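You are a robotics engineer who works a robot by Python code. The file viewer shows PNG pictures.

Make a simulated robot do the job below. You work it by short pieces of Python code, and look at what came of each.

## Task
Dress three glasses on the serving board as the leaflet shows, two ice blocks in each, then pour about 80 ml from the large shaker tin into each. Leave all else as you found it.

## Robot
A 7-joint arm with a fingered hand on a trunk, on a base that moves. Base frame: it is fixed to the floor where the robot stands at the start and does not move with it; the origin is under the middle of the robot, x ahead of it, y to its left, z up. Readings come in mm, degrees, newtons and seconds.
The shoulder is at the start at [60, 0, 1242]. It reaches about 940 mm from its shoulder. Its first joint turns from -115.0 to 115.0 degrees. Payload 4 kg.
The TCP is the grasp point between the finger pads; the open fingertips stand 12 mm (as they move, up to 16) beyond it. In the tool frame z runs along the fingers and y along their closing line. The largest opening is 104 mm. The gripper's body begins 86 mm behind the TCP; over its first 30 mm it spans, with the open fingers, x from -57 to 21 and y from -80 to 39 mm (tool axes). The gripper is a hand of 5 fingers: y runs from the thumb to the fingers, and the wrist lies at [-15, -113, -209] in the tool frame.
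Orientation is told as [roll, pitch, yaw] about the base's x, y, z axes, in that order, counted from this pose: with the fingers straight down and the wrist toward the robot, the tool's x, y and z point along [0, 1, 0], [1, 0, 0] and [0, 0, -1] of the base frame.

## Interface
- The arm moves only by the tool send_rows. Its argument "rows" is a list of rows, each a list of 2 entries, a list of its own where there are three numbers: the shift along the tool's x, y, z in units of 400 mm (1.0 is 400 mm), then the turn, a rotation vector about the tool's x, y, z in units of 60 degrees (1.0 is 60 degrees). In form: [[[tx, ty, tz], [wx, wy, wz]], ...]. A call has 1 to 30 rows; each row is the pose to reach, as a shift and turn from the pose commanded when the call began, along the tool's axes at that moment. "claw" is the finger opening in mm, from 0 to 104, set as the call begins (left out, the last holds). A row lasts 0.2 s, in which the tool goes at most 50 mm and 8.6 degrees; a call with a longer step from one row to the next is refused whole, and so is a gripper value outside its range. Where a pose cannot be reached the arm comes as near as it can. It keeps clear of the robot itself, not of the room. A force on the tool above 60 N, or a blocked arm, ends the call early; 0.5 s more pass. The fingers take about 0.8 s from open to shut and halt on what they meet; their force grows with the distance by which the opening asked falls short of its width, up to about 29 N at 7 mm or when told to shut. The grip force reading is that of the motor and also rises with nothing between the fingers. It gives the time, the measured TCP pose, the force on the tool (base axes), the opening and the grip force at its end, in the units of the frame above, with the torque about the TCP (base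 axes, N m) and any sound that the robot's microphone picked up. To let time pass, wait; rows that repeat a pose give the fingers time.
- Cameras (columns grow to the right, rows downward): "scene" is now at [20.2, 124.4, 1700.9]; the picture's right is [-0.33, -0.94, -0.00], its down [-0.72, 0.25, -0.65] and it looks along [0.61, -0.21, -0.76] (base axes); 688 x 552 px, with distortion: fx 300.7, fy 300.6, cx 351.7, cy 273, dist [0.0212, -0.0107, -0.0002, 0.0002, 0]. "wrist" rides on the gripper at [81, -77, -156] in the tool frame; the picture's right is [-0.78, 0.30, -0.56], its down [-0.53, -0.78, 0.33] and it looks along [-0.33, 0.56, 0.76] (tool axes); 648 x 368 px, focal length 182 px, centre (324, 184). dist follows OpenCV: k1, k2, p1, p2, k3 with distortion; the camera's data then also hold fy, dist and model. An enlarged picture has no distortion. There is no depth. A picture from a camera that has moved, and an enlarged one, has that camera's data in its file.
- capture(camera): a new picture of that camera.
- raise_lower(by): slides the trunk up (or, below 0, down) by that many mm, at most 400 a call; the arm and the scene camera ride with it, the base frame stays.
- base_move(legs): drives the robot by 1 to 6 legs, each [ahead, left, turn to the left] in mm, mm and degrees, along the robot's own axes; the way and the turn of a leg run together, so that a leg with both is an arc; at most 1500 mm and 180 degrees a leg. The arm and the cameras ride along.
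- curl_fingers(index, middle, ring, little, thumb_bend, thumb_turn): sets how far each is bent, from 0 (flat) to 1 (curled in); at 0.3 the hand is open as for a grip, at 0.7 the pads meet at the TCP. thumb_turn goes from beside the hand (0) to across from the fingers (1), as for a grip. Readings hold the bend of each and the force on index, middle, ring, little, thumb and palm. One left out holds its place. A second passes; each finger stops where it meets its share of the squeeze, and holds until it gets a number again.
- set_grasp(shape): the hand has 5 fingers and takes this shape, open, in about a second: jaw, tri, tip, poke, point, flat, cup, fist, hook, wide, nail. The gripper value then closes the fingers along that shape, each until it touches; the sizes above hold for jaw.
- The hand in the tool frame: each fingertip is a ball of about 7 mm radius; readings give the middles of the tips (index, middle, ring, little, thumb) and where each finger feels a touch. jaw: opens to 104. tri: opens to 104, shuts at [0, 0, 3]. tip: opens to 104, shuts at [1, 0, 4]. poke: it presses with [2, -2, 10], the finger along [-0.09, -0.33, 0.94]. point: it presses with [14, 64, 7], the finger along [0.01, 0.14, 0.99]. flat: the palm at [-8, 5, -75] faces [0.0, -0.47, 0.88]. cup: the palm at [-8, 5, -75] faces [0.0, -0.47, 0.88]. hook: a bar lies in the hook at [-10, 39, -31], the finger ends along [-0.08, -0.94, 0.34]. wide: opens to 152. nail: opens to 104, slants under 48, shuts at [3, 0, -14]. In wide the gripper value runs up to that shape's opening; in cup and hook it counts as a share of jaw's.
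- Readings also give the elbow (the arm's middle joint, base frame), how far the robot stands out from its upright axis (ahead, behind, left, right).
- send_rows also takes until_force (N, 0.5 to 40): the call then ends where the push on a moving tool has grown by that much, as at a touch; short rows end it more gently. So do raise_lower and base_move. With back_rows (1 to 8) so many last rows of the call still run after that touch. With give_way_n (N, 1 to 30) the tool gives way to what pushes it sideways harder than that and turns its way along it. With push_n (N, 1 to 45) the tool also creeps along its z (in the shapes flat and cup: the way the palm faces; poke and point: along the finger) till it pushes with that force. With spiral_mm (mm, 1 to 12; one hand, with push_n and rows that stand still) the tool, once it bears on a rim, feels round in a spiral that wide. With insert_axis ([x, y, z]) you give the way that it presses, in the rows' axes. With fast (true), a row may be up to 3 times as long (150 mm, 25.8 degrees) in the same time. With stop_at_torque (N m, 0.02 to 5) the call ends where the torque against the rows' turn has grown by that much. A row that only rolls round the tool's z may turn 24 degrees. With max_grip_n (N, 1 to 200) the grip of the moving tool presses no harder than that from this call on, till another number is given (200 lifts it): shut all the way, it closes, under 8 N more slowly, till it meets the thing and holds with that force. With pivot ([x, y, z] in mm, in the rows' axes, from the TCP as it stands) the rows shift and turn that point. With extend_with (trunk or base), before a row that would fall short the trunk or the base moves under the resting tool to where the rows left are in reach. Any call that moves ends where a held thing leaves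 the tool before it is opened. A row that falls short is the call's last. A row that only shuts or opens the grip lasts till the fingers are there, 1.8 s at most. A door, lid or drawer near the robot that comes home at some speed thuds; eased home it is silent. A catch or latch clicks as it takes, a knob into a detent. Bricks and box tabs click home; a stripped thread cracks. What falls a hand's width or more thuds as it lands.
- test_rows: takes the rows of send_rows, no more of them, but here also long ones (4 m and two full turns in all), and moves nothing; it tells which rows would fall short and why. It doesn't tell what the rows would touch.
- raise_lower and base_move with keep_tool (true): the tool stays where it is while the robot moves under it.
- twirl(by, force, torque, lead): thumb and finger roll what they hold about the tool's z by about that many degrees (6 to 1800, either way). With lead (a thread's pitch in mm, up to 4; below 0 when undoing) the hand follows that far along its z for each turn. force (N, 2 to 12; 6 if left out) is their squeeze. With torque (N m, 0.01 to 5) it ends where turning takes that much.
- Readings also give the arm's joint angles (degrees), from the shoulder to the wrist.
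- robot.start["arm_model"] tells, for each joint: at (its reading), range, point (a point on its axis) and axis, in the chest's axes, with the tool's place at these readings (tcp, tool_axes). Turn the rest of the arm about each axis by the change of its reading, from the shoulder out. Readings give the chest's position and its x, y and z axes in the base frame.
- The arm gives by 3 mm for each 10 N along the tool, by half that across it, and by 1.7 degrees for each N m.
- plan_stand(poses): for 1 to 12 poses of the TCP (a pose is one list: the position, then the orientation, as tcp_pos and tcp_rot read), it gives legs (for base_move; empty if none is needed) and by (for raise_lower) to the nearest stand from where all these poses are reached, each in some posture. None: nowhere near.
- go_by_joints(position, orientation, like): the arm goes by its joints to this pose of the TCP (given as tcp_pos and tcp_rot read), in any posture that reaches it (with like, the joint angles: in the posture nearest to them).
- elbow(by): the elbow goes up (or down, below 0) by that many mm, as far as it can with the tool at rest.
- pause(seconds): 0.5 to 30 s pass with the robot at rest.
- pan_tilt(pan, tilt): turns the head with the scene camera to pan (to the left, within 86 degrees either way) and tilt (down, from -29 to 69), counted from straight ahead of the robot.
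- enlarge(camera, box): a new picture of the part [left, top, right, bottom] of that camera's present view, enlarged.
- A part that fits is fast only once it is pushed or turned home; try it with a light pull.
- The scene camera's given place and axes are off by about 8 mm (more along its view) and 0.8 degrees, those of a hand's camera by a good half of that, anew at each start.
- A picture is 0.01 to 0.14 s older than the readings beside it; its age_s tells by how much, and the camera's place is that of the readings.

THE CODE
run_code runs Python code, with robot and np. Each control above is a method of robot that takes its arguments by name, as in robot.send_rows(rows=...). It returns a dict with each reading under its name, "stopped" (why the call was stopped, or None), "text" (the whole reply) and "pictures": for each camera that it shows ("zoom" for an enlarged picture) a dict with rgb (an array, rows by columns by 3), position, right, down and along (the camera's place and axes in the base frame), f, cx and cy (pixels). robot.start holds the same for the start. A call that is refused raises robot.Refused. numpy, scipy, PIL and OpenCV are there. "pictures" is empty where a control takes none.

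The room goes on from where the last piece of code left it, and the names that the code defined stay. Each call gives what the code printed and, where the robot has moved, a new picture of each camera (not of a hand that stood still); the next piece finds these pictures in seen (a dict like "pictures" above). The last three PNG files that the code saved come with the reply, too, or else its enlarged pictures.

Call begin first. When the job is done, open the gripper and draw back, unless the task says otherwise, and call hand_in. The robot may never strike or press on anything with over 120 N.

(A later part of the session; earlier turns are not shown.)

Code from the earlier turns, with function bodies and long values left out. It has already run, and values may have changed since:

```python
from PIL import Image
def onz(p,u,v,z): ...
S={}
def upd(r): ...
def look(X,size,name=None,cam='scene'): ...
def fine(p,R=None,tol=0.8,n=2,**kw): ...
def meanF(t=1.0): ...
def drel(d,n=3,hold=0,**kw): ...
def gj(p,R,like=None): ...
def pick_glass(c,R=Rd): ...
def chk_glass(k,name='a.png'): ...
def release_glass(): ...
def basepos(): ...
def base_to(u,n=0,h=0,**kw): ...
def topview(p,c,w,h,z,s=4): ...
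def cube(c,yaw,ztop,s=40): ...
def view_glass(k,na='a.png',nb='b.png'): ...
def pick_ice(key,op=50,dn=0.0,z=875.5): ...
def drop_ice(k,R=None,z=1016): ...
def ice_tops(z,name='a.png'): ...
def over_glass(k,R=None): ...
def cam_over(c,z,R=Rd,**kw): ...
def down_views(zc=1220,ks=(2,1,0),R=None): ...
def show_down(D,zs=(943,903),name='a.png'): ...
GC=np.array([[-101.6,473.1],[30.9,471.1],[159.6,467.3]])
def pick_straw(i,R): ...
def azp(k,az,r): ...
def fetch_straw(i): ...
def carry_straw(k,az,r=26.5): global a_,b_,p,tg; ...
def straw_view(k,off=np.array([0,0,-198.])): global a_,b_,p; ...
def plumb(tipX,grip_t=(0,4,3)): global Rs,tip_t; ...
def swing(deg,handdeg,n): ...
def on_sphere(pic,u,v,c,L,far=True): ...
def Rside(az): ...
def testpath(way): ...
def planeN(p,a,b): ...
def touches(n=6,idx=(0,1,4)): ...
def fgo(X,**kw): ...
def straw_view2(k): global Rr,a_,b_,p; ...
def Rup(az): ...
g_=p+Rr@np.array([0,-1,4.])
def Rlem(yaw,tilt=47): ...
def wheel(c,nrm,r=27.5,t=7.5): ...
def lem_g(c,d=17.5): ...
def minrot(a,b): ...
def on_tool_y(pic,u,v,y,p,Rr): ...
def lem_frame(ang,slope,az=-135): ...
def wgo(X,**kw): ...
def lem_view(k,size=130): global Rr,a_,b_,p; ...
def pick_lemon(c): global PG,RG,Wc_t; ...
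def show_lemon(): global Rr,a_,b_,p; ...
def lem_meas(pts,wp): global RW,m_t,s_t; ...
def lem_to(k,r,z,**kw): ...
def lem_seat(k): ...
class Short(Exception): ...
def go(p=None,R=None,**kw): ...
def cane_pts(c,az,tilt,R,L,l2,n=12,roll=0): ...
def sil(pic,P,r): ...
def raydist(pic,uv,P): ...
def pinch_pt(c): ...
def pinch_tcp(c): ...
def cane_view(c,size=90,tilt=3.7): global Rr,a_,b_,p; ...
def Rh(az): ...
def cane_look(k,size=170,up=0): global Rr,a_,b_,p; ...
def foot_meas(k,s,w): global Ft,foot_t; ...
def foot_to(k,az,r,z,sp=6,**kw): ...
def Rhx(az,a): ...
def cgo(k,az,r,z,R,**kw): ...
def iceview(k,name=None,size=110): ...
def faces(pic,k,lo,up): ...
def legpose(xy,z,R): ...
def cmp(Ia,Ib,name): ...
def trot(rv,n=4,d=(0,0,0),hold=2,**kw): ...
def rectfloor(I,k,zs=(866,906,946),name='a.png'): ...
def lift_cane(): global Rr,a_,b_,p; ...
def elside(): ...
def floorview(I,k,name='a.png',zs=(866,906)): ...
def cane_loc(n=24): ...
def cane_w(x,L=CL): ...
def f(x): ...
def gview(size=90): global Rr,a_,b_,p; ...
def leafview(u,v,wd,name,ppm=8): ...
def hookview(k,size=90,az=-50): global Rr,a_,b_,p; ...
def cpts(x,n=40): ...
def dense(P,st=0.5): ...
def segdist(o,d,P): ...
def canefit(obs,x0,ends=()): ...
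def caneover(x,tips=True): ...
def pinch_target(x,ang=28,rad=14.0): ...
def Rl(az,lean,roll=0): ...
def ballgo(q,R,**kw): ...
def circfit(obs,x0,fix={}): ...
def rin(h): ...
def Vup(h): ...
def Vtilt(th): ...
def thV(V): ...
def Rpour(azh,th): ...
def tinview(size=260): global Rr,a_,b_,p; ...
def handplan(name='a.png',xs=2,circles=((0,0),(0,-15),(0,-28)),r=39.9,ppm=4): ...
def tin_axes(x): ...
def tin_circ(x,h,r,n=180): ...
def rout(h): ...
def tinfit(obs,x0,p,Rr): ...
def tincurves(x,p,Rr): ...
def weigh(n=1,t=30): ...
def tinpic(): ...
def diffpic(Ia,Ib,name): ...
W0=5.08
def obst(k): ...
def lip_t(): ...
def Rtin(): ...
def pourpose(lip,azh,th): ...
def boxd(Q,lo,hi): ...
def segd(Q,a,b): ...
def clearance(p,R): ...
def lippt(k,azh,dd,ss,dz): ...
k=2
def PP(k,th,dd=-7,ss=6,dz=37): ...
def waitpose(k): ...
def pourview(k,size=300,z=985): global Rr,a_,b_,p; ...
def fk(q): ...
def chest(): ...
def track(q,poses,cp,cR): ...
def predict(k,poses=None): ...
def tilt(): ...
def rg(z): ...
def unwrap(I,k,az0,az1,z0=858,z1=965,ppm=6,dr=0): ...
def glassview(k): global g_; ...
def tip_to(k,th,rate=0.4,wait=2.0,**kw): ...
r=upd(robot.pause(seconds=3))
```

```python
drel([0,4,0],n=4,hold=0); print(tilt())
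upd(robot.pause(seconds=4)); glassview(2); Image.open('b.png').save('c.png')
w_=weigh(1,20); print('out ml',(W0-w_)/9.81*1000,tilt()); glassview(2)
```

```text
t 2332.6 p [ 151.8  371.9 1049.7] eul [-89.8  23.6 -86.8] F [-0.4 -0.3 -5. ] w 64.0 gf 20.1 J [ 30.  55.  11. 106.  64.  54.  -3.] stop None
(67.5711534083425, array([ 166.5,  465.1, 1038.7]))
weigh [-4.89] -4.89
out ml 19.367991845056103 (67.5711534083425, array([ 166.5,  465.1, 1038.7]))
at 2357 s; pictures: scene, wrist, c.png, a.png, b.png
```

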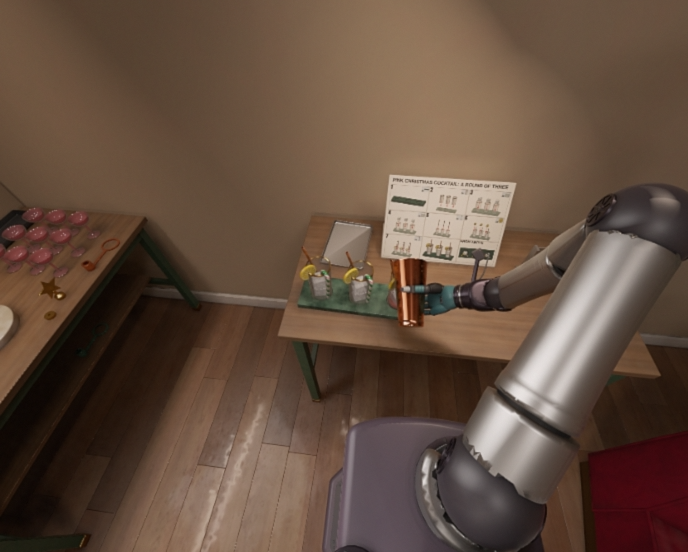

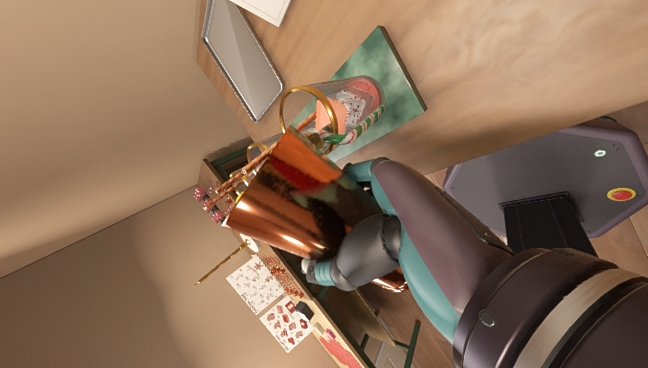

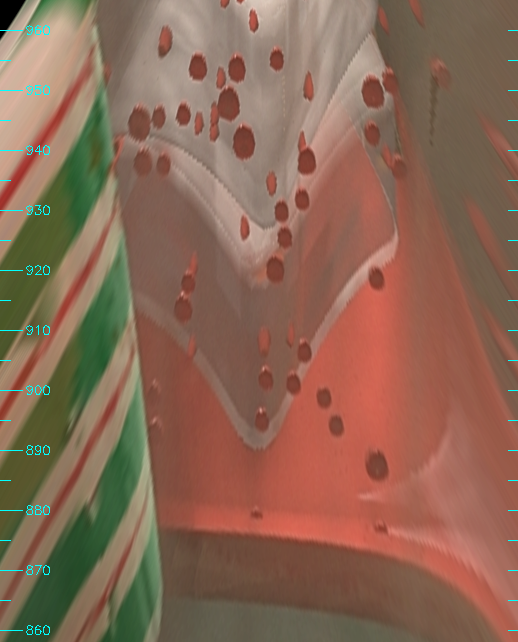

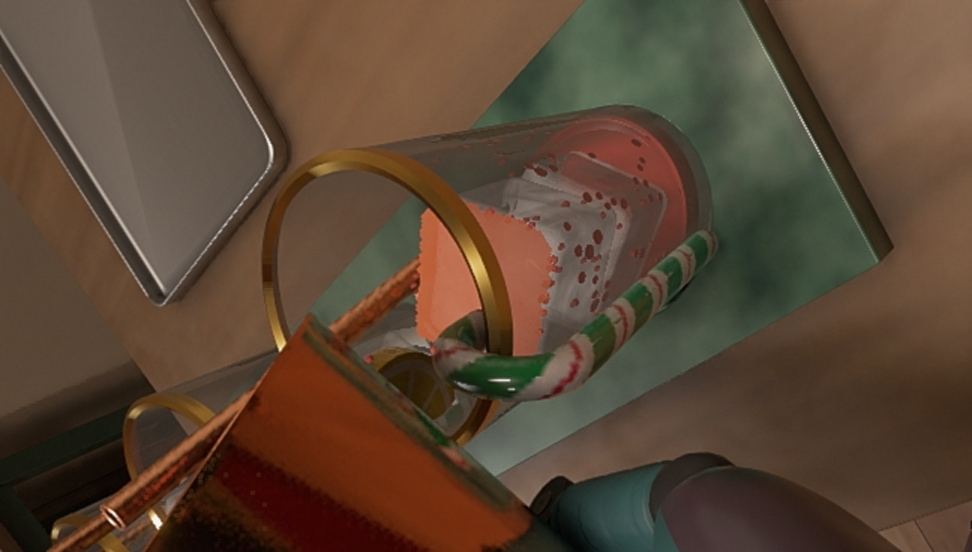

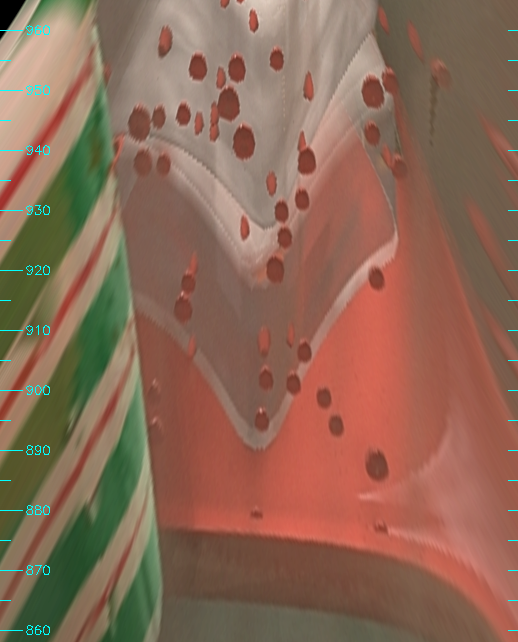

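```python
tip_to(2,69.5,0.3,0.5,dd=-3,ss=8); glassview(2); Image.open('a.png').save('c.png')
upd(robot.pause(seconds=7))
w_=weigh(1,30); print('out ml',(W0-w_)/9.81*1000,tilt()); glassview(2)
```

```text
t 2358.9 tilt 69.17 lip [ 7.  -2.2 35.9] Fz -4.76 J [ 30.  54.  10. 106.  63.  55.   0.] []
weigh [-4.42] -4.42
out ml 67.27828746177371 (69.17089520005658, array([ 166.4,  465.7, 1037. ]))
at 2397 s; pictures: scene, wrist, c.png, a.png, b.png
```

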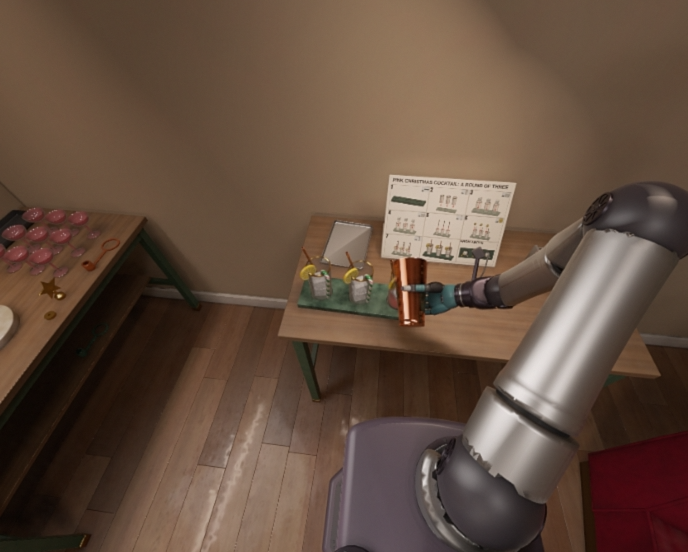

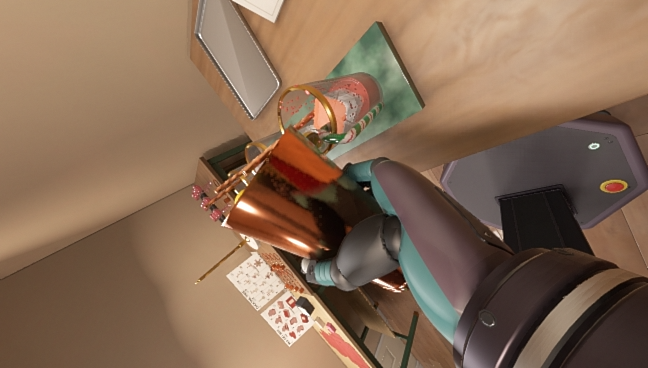

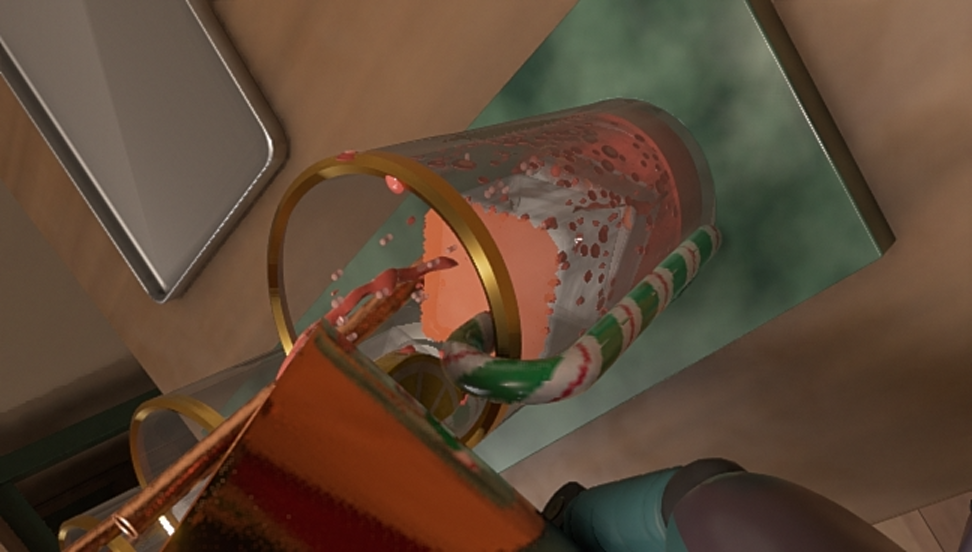

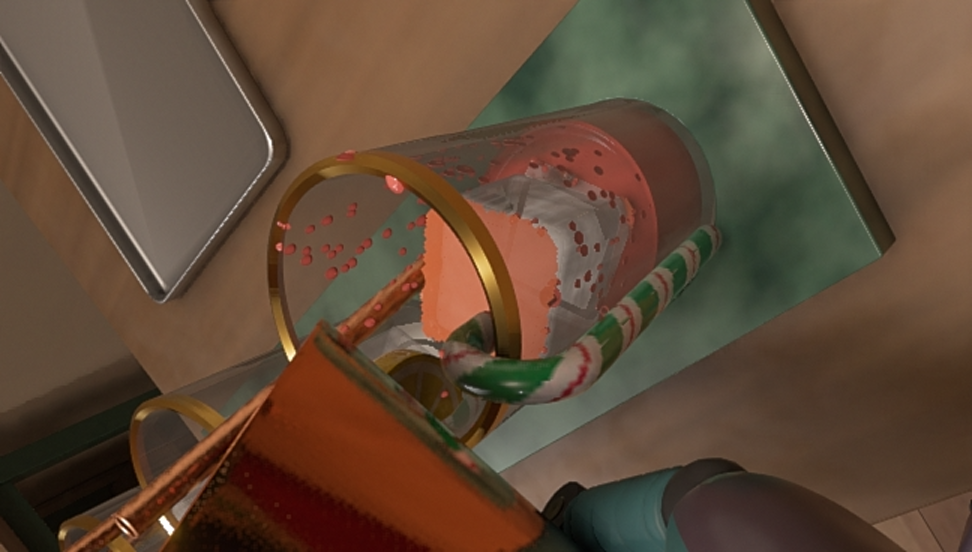

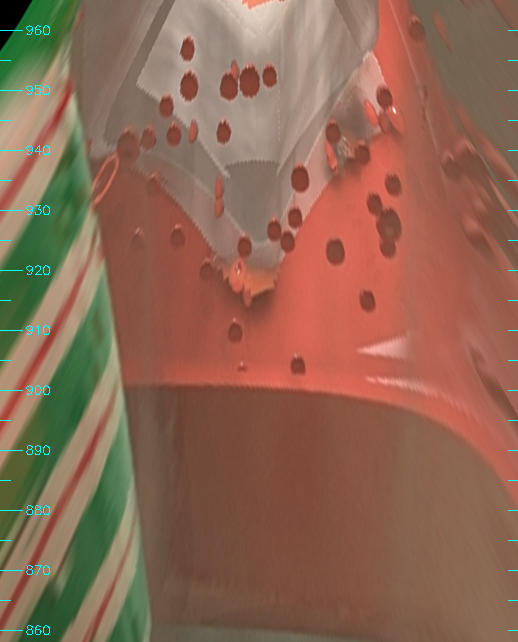

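```python
def level(k,save=True,lo=868,hi=935):
    h_=look([*GC[k],900],170,None,'wrist'); d=h_['position'][:2]-GC[k]; a0=np.degrees(np.arctan2(d[1],d[0]))
    im=unwrap(h_,k,a0-75,a0+75)
    if save: Image.fromarray(im).save('b.png')
    pr=np.median(im[:,200:320,0].astype(float)-0.5*im[:,200:320,1],axis=1); z=965-np.arange(len(pr))/6
    g=np.convolve(pr,np.r_[-np.ones(5),0,np.ones(5)]/5,'same'); m=(z>lo)&(z<hi); i=np.argmax(np.where(m,g,-1e9))
    return round(float(z[i]),1),round(float(g[i]),1)
def Vglass(z,floor=865.5):
    h=z-floor; r0=32.2; r1=32.2+h*2.6/135
    return (np.pi*h/3*(r0*r0+r0*r1+r1*r1)-1580*h-10*h)/1000
print(level(2),Vglass(level(2)[0]),Vglass(911))
def nudge(deg,n=3):
    rows=[[[0,0,0],[0,0,float(deg*min(1,(i+1)/n)/60)]] for i in range(n)]
    upd(robot.send_rows(rows=rows,pivot=list(map(float,lip_t())))); t,L=tilt(); print('t',S['t'],'tilt',round(t,2),'lip',(L-np.r_[GC[k],1001]).round(1),S['stopped'])
nudge(0.5)
for i in range(6):
    upd(robot.pause(seconds=1.0)); z,g=level(2); print(S['t'],z,g,round(Vglass(z),1))
    if z>909: nudge(-4,3); break
glassview(2)
```

```text
(900.7, 47.7) 61.120882332350476 79.93342495043663
t 2397.9 tilt 69.97 lip [ 8.2 -2.6 36.1] None
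2398.9 904.2 41.8 67.5
2400.2 907.8 43.7 74.0
2401.6 909.3 56.3 76.8
t 2403.0 tilt 65.77 lip [ 8.2 -3.5 36.9] None
at 2403 s; pictures: scene, wrist, a.png, b.png
```

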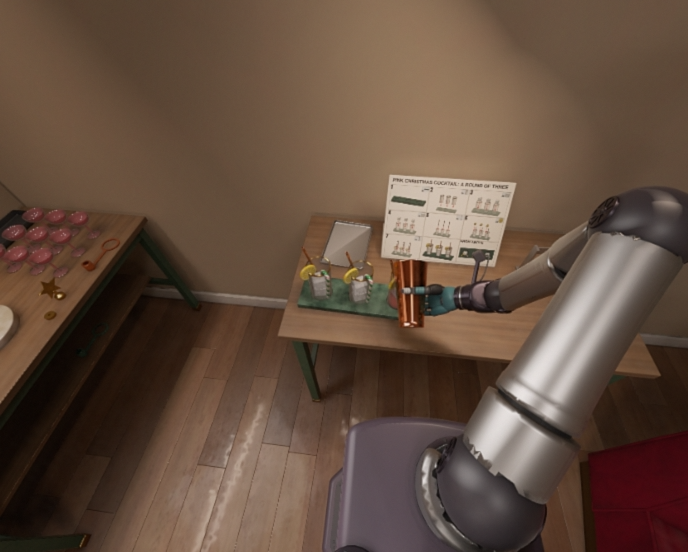

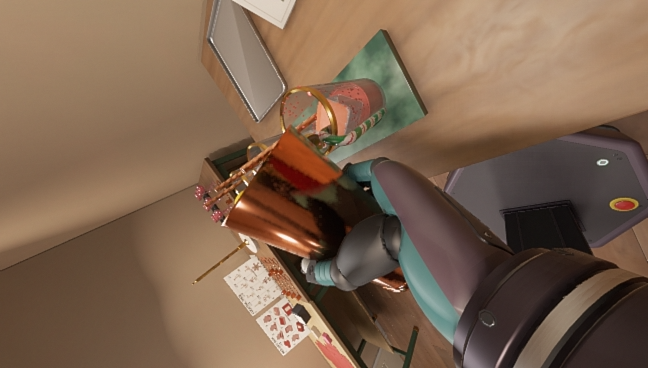

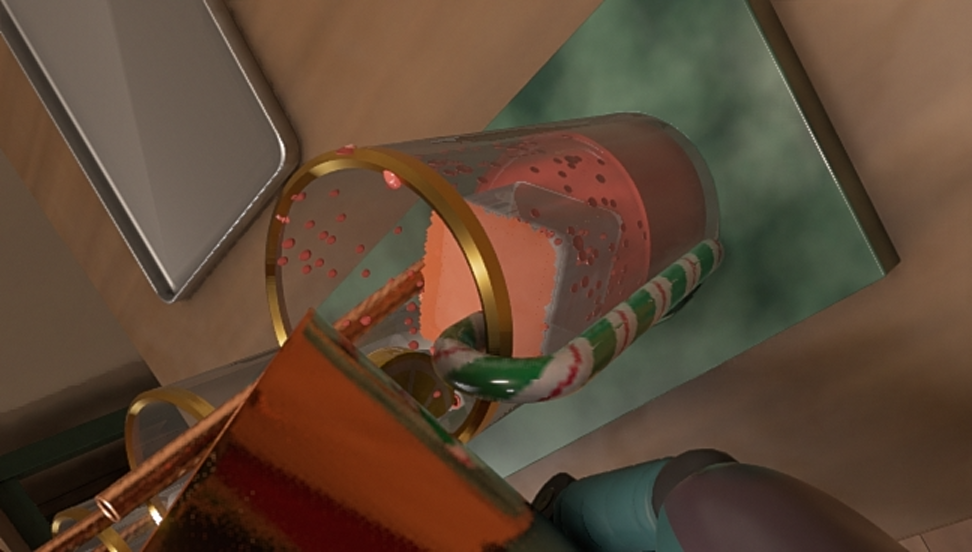

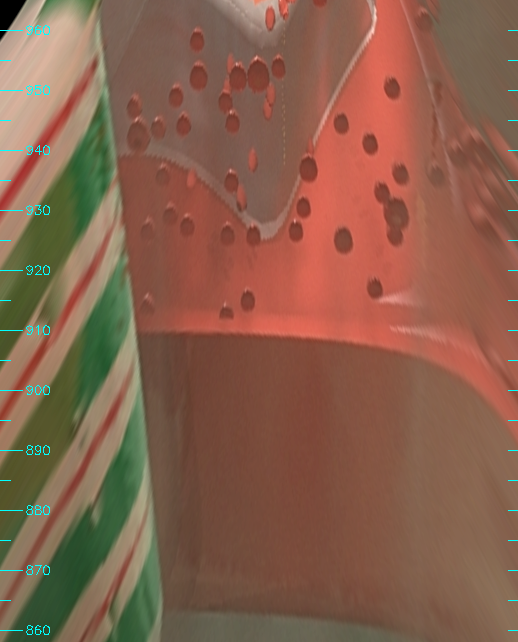

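```python
nudge(-4,4)
W1=weigh(3,30); print('out ml',(W0-W1)/9.81*1000); z,g=level(2); print(z,Vglass(z))
```

```text
t 2406.6 tilt 61.87 lip [ 8.5 -1.8 35.5] None
weigh [-4.29, -4.22, -4.3] -4.27
out ml 82.56880733944959
911.2 80.30291147480276
at 2497 s; pictures: scene, wrist, b.png
```

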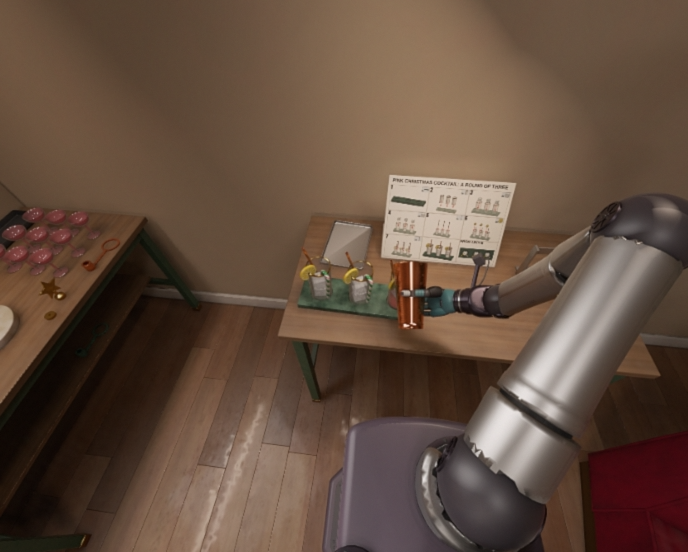

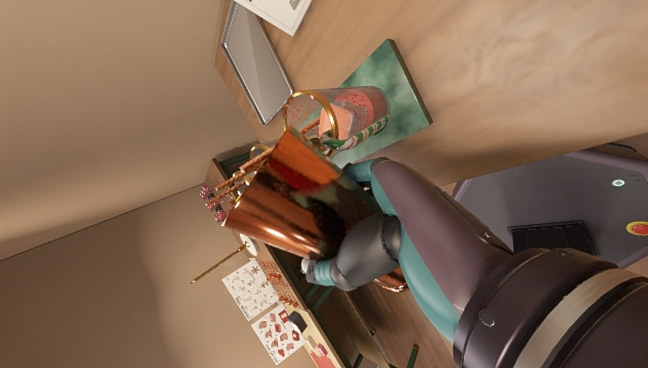

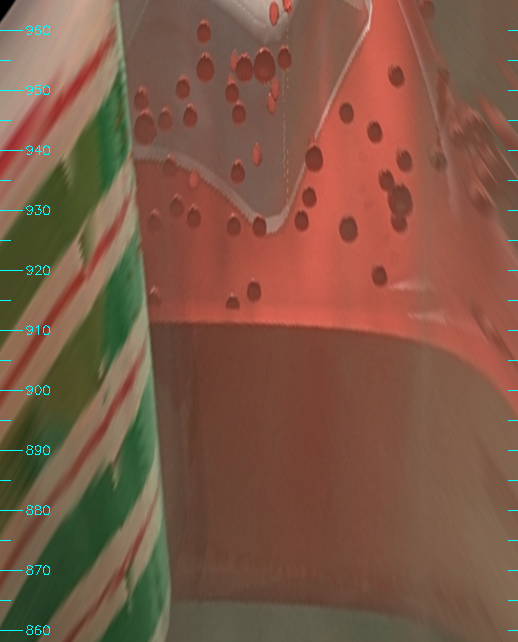

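```python
go(*PP(2,52,-20,6,47),step=4,astep=1.5)
go(*PP(2,40,-45,6,62),step=5,astep=2)
go(*waitpose(2),step=6,astep=2,hold=1)
base_to(100,-112,0)
k=1; fine(*waitpose(1),step=6,astep=1); elside(); predict(1)
look([*GC[2],925],260,'a.png'); look([*GC[2]+[0,50],880],300,'b.png');
```

```text
t 2498.7 p [ 151.2  354.9 1034.7] eul [-89.5  39.  -86.4] F [-1.5  0.9 -3.9] w 64.0 gf 20.1 J [ 38.  60.  16. 111.  74.  50. -30.] stop None
t 2500.9 p [ 152.8  336.1 1031. ] eul [-90.1  51.  -87.3] F [-0.7  0.6 -4.2] w 64.1 gf 20.0 J [ 45.  64.  20. 114.  79.  51. -51.] stop None
t 2505.9 p [ 145.1  300.7 1028.3] eul [86.2 88.5 89.1] F [-0.2 -0.3 -4. ] w 64.1 gf 20.3 J [ 56.  81.  24. 113.  78.  65. -99.] stop None
base (array([ 101.1, -114.5]), np.float64(1.3502458108375635)) None
t 2507.7 p [  15.6  298.5 1027.9] eul [82.4 88.5 85.5] F [ 0.3  1.  -4.3] w 64.1 gf 20.1 J [ 56.  81.  24. 113.  78.  65. -99.] stop None
t 2510.3 p [  16.5  299.9 1031.8] eul [80.5 88.8 80.7] F [ 0.2  0.2 -3.8] w 64.1 gf 20.1 J [  57.   82.   24.  115.   80.   64. -102.] stop None
elbow [ 386.1  135.7 1321.4] right of plane 166
   [ 46.  65.  22. 116.  84.  48. -54.] [ 323.  170. 1419.]
   [ 38.  59.  19. 111.  75.  47. -26.] [ 281.  185. 1451.]
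   [ 34.  56.  15. 109.  69.  49. -10.] [ 255.  190. 1466.]
   [ 30.  53.  12. 107.  64.  52.   4.] [ 234.  190. 1482.]
   [ 27.  51.   9. 105.  59.  56.  17.] [ 215.  190. 1493.]
at 2510 s; pictures: scene, wrist, a.png, b.png
```

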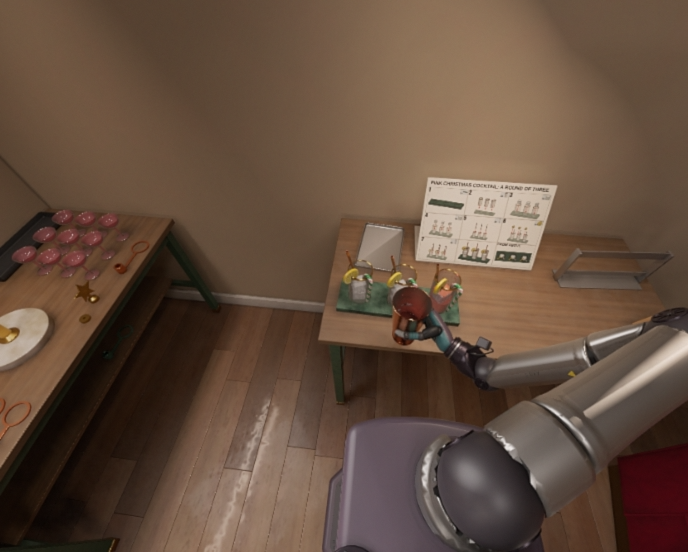

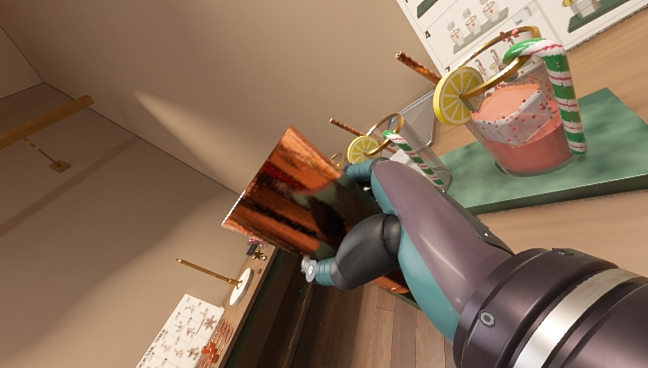

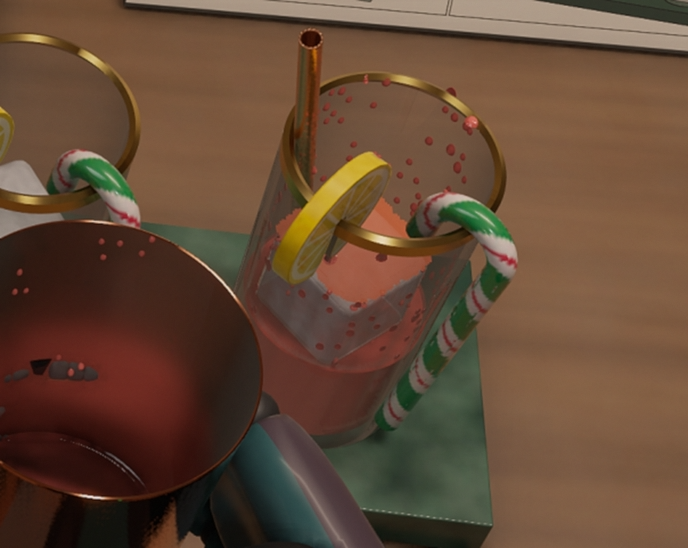

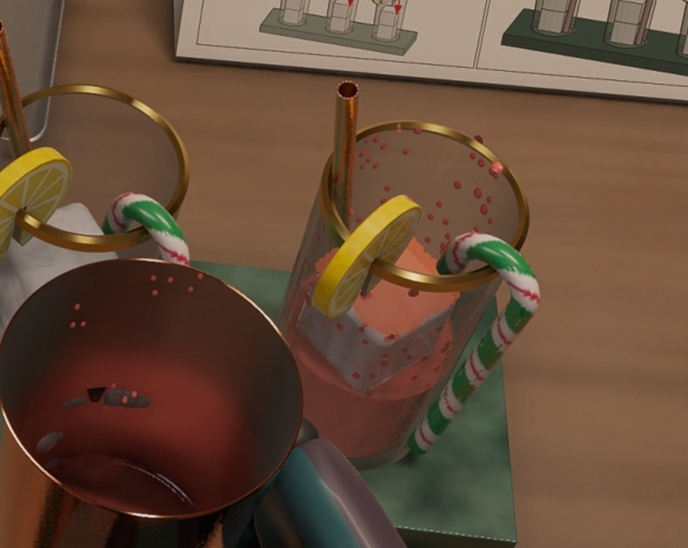

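```python
k=1
for th in (60,66,70,75): print(th,clearance(*PP(1,th,-6,7,34))[0])
go(*PP(1,40,-45,6,62),step=6,astep=2)
go(*PP(1,53,-20,6,47),step=4,astep=1.5)
go(*PP(1,62,-8,7,38),step=3,astep=1,until_force=3)
fine(*PP(1,66.5,-6,7,34),step=2,astep=0.7)
print(tilt(),GC[1]); pourview(1,220,990); Image.open('b.png').save('c.png'); print(level(1))
```

```text
60 [ 8. 11. 64. 70.]
66 [10. 14. 68. 69.]
70 [11. 16. 70. 68.]
75 [12. 19. 73. 67.]
t 2515.3 p [  17.4  340.2 1028.7] eul [-89.6  51.3 -89.4] F [-1.5 -0.5 -4.4] w 64.0 gf 19.8 J [ 46.  65.  22. 116.  83.  48. -55.] stop None
t 2517.9 p [  16.7  360.7 1036.9] eul [-89.9  38.3 -89.9] F [ 1.4 -0.2 -4.4] w 64.0 gf 19.6 J [ 40.  60.  20. 113.  77.  46. -31.] stop None
t 2520.6 p [  20.3  368.6 1040.9] eul [-89.9  29.2 -89.6] F [ 0.5 -0.1 -3.7] w 64.0 gf 19.8 J [ 36.  57.  16. 110.  70.  48. -14.] stop None
t 2522.7 p [  16.2  375.5 1043.1] eul [-89.9  24.9 -90.1] F [-0.5  0.4 -3.6] w 64.0 gf 20.2 J [ 33.  56.  15. 108.  68.  49.  -6.] stop None
  !! off by 3.4 0.5
t 2523.9 p [  20.1  372.6 1045.6] eul [-89.6  24.5 -89.3] F [ 0.  -0.9 -4.7] w 64.0 gf 20.2 J [ 33.  55.  14. 108.  67.  49.  -5.] stop None
(66.67214271911561, array([  38.9,  465.1, 1036.1])) [ 30.8 471.6]
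(892.2, 10.9)
at 2524 s; pictures: scene, wrist, a.png, c.png, b.png
```

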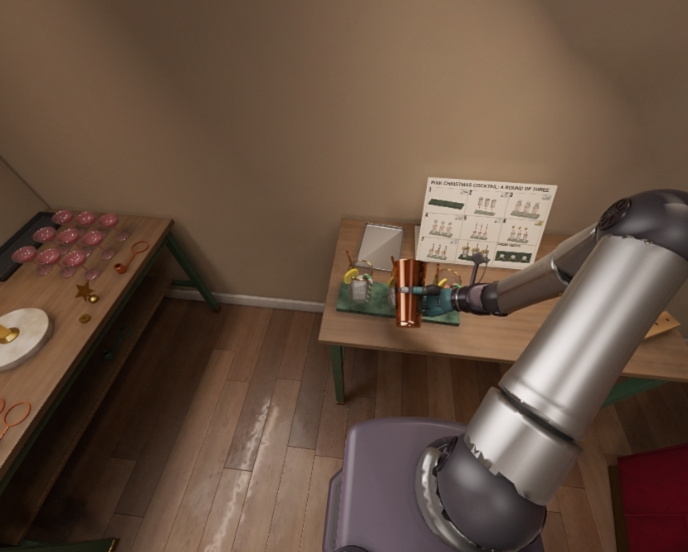

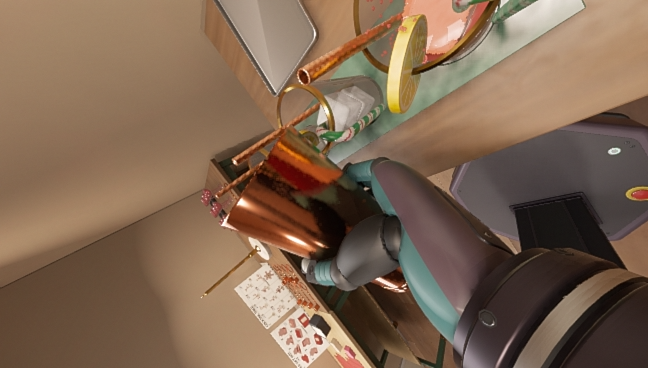

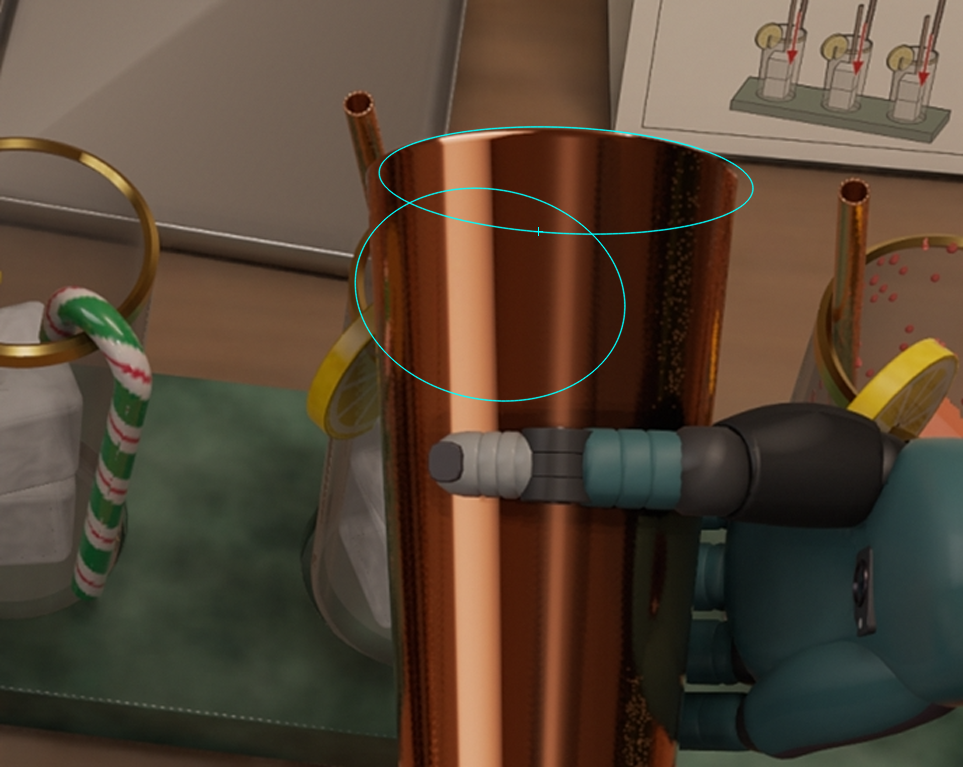

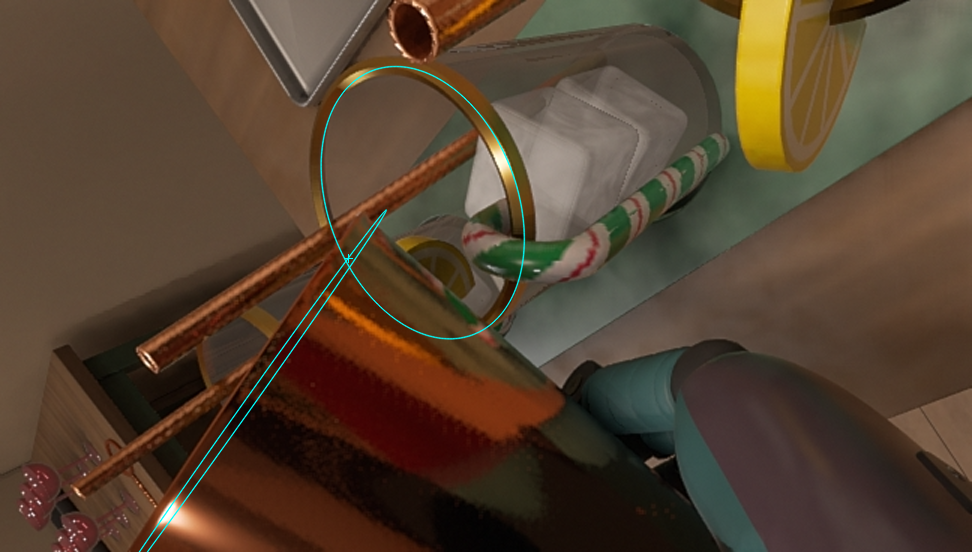

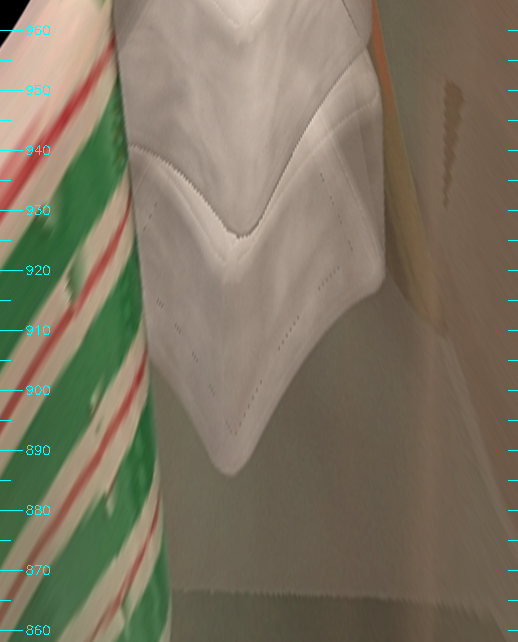

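```python
nudge(2.3,8)
for i in range(14):
    nudge(0.35,2); upd(robot.pause(seconds=0.7)); z,g=level(1); V=Vglass(z,866) if g>25 else 0
    print('   ',z,g,round(V,1))
    if i==6: glassview(1); Image.open('a.png').save('c.png')
    if V>42 or tilt()[0]>73.2: break
upd(robot.pause(seconds=6)); z,g=level(1); print(z,g,Vglass(z,866))
w_=weigh(1,20); print('out ml',(W1-w_)/9.81*1000,tilt()); glassview(1)
```

```text
t 2526.5 tilt 68.87 lip [ 8.1 -6.4 33.8] None
t 2527.4 tilt 69.17 lip [ 6.1 -6.4 35.4] None
    890.3 8.7 0
t 2528.7 tilt 69.17 lip [ 6.4 -7.4 36.5] None
    888.2 10.9 0
t 2530.0 tilt 69.67 lip [ 6.5 -7.4 36. ] None
    891.8 9.2 0
t 2531.3 tilt 69.97 lip [ 7.9 -6.1 35.6] None
    897.8 14.5 0
t 2532.8 tilt 70.57 lip [ 6.8 -7.1 34.9] None
    891.3 12.1 0
t 2534.4 tilt 70.57 lip [ 6.8 -7.  35.4] None
    891.3 10.4 0
t 2536.0 tilt 70.97 lip [ 7.2 -6.7 35.2] None
    884.7 6.5 0
t 2538.6 tilt 71.27 lip [ 6.  -5.4 35.7] None
    871.3 30.1 8.9
t 2540.3 tilt 71.87 lip [ 6.1 -5.6 35.2] None
    869.2 29.9 5.4
t 2542.0 tilt 72.17 lip [ 6.7 -5.8 35.5] None
    881.8 25.6 26.8
t 2543.9 tilt 72.77 lip [ 7.8 -7.5 35.3] None
    888.2 27.9 38.0
t 2545.5 tilt 72.77 lip [ 7.9 -7.5 35.4] None
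    890.3 31.1 41.7
t 2547.2 tilt 73.17 lip [ 7.5 -6.8 35.1] None
    890.5 29.9 42.0
894.5 33.0 49.11033452007244
weigh [-3.69] -3.69
out ml 59.12334352701321 (73.27096565319775, array([  38.3,  464.8, 1036. ]))
at 2575 s; pictures: scene, wrist, c.png, a.png, b.png
```

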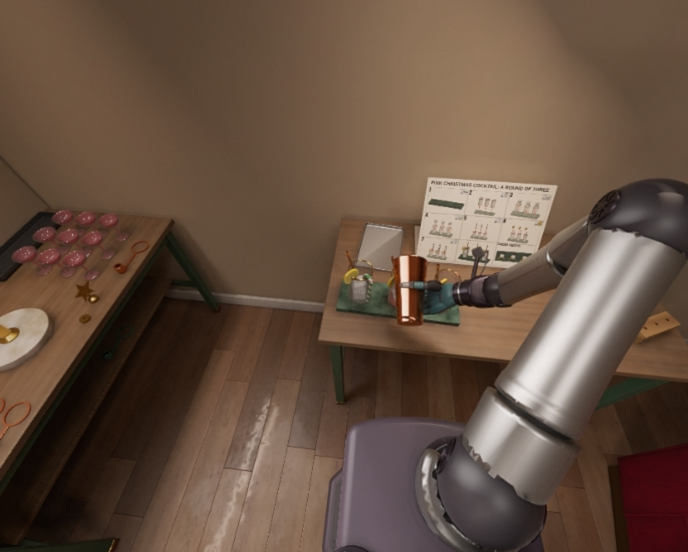

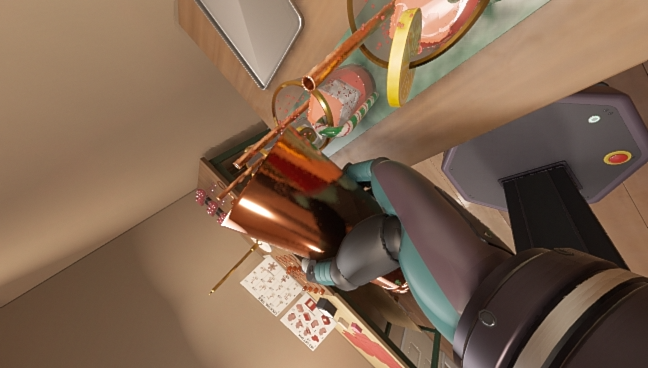

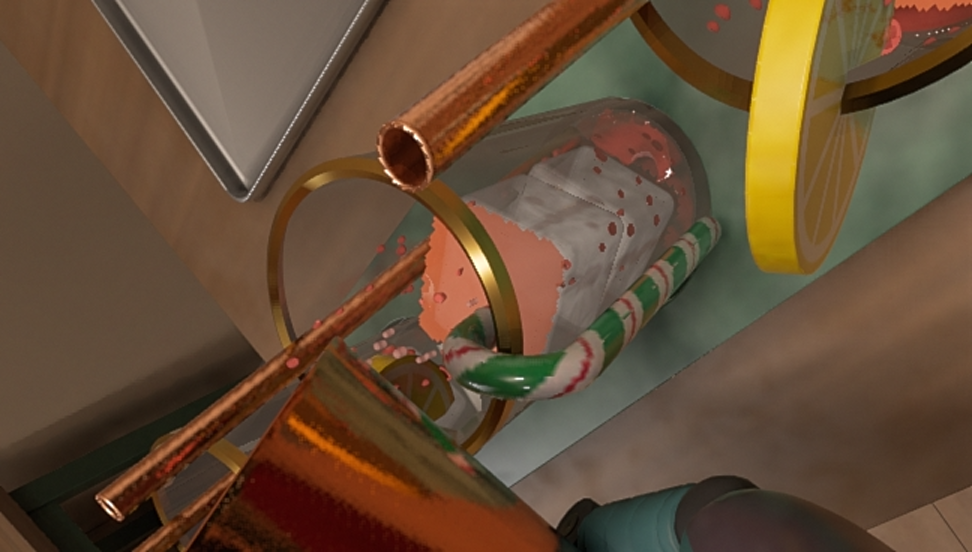

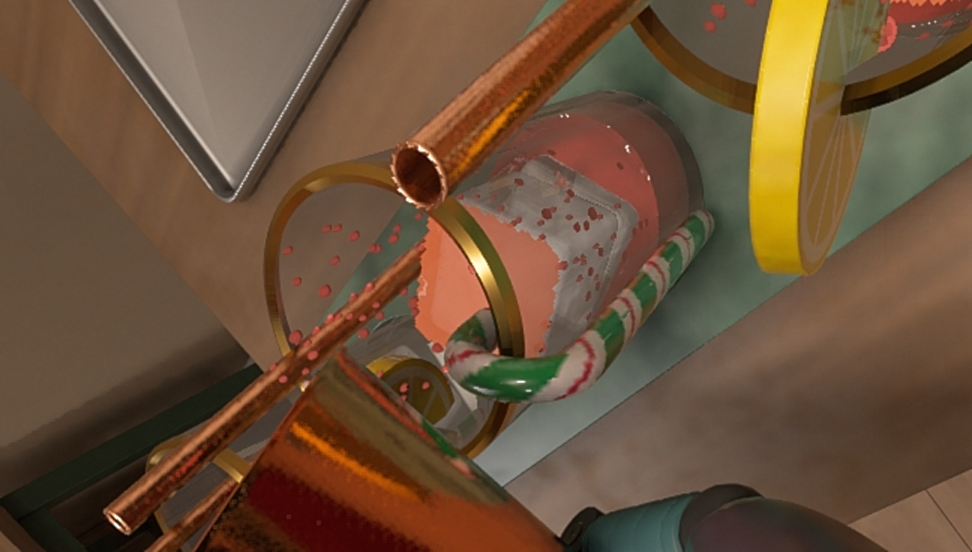

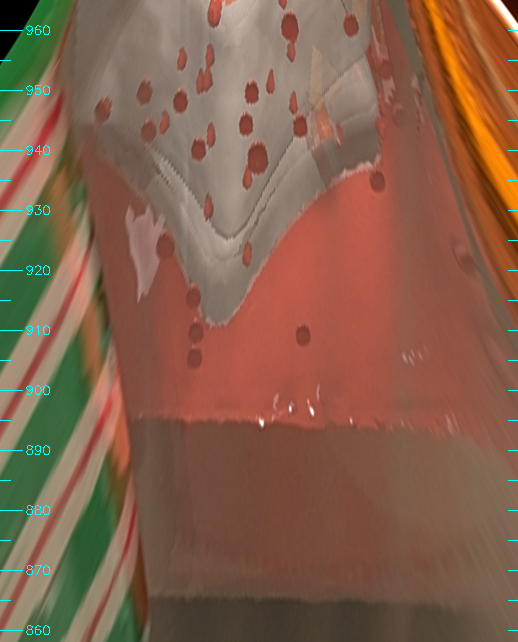

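```python
look([GC[1][0],400,870],260,'a.png','wrist'); look([GC[1][0]-20,420,900],300,'c.png'); print(level(1))
```

```text
(894.7, 33.8)
at 2578 s; pictures: a.png, c.png, b.png
```

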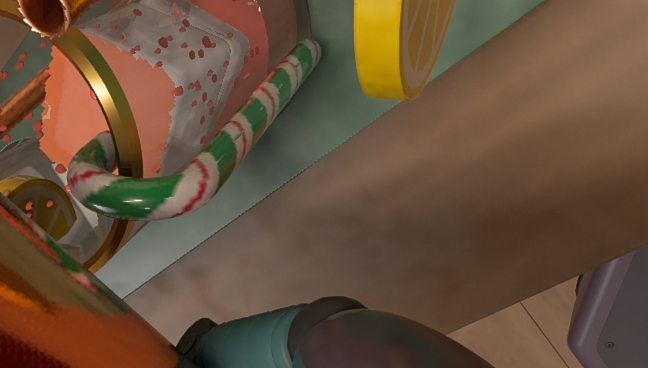

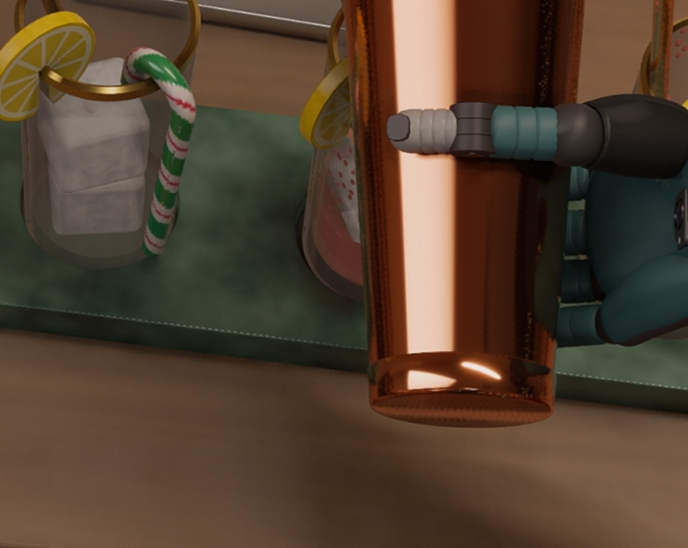

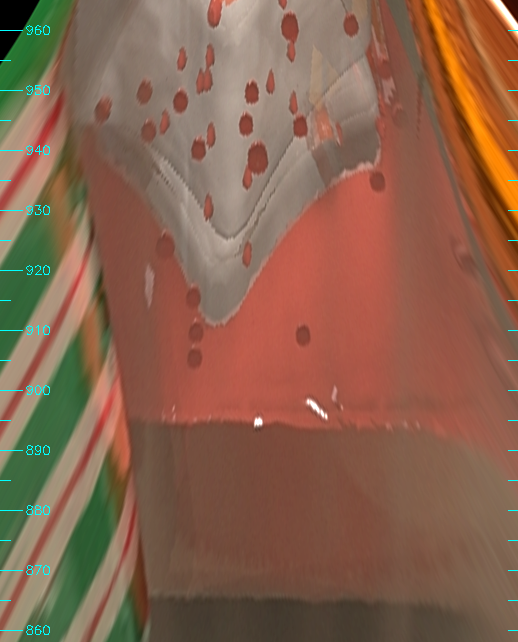

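```python
stop=False
for i in range(4):
    nudge(0.33,2)
    for j in range(2 if i<2 else 4):
        upd(robot.pause(seconds=0.8)); z,g=level(1); print('   ',S['t'],z,g,round(Vglass(z,865.6),1))
        if z>=908.6 and g>25: stop=True; break
    if stop: break
if stop: nudge(-4,3)
glassview(1)
```

```text
t 2581.9 tilt 73.67 lip [ 8.8 -6.5 35.3] None
    2582.7 894.3 38.9 49.5
    2583.9 895.8 39.9 52.1
t 2584.7 tilt 73.67 lip [ 8.8 -6.5 35.4] None
    2585.5 897.5 36.8 55.2
    2586.7 897.8 34.9 55.7
t 2587.5 tilt 74.08 lip [ 6.9 -5.8 33.9] None
    2588.3 900.0 34.7 59.7
    2589.5 902.3 36.8 63.8
    2590.7 903.5 39.9 66.0
    2591.9 903.8 39.9 66.6
t 2592.8 tilt 74.48 lip [ 6.5 -4.4 34.5] None
    2593.6 904.5 38.1 67.8
    2594.8 905.3 38.3 69.3
    2596.0 906.3 32.6 71.1
    2597.2 907.2 37.3 72.8
at 2598 s; pictures: scene, wrist, a.png, b.png
```

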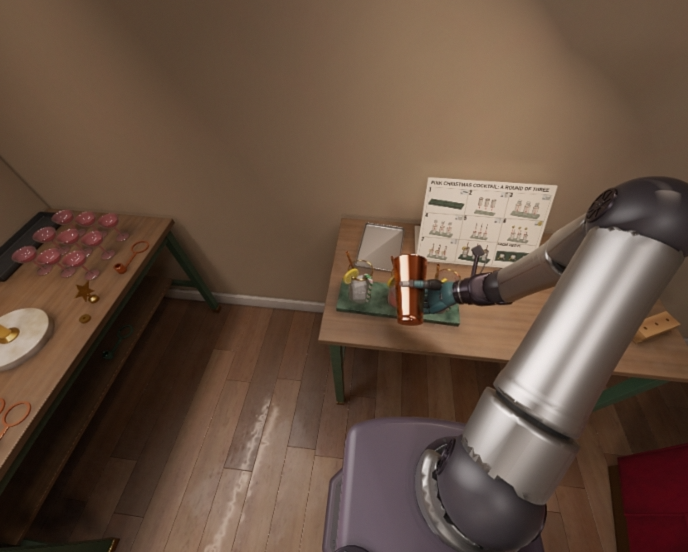

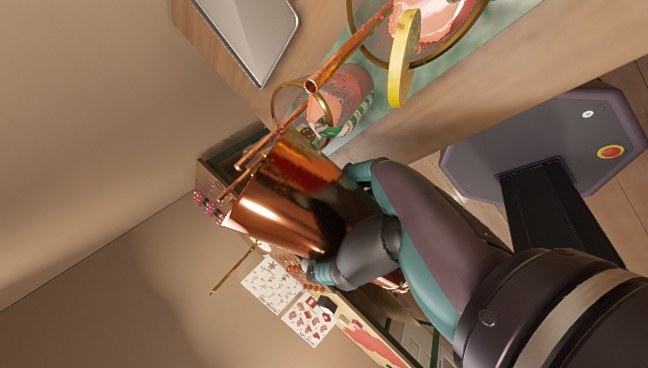

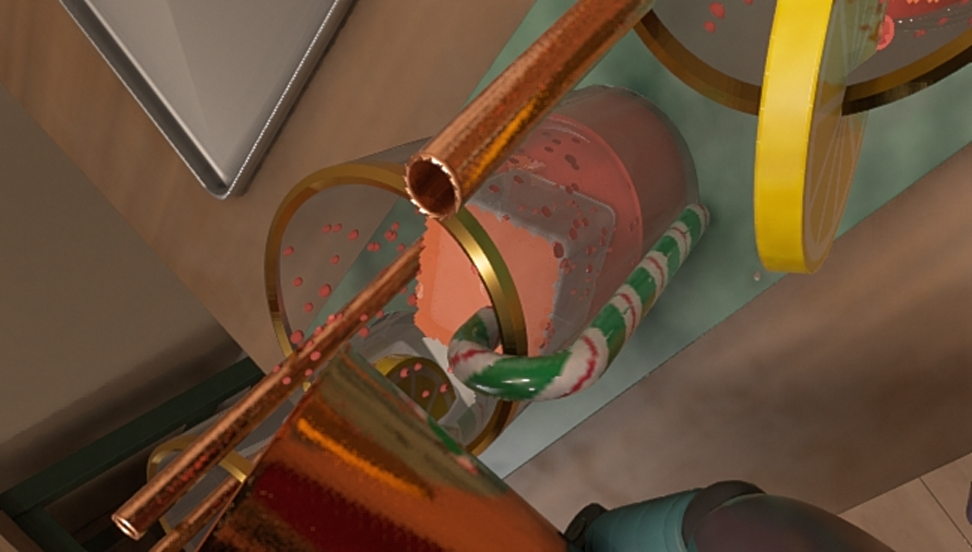

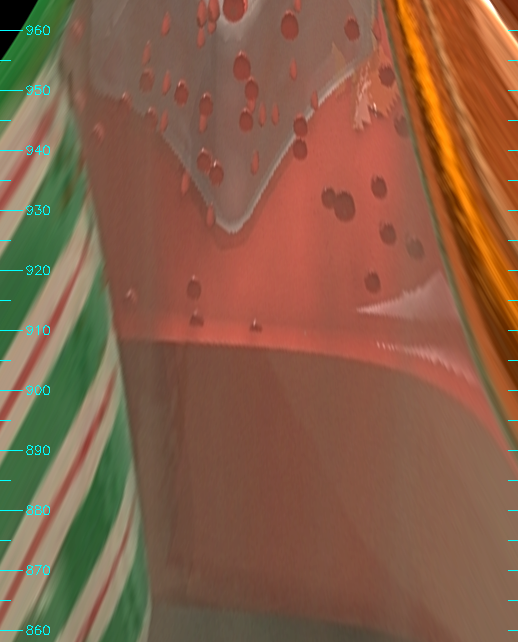

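```python
w_=weigh(2,30); print('out ml',(W1-w_)/9.81*1000,(W0-w_)/9.81*1000,tilt()); print(level(1))
```

```text
weigh [-3.48, -3.44] -3.46
out ml 82.56880733944949 165.1376146788991 (74.67437003791059, array([  37.5,  467. , 1035.1]))
(907.2, 34.4)
at 2660 s; pictures: scene, wrist, b.png
```

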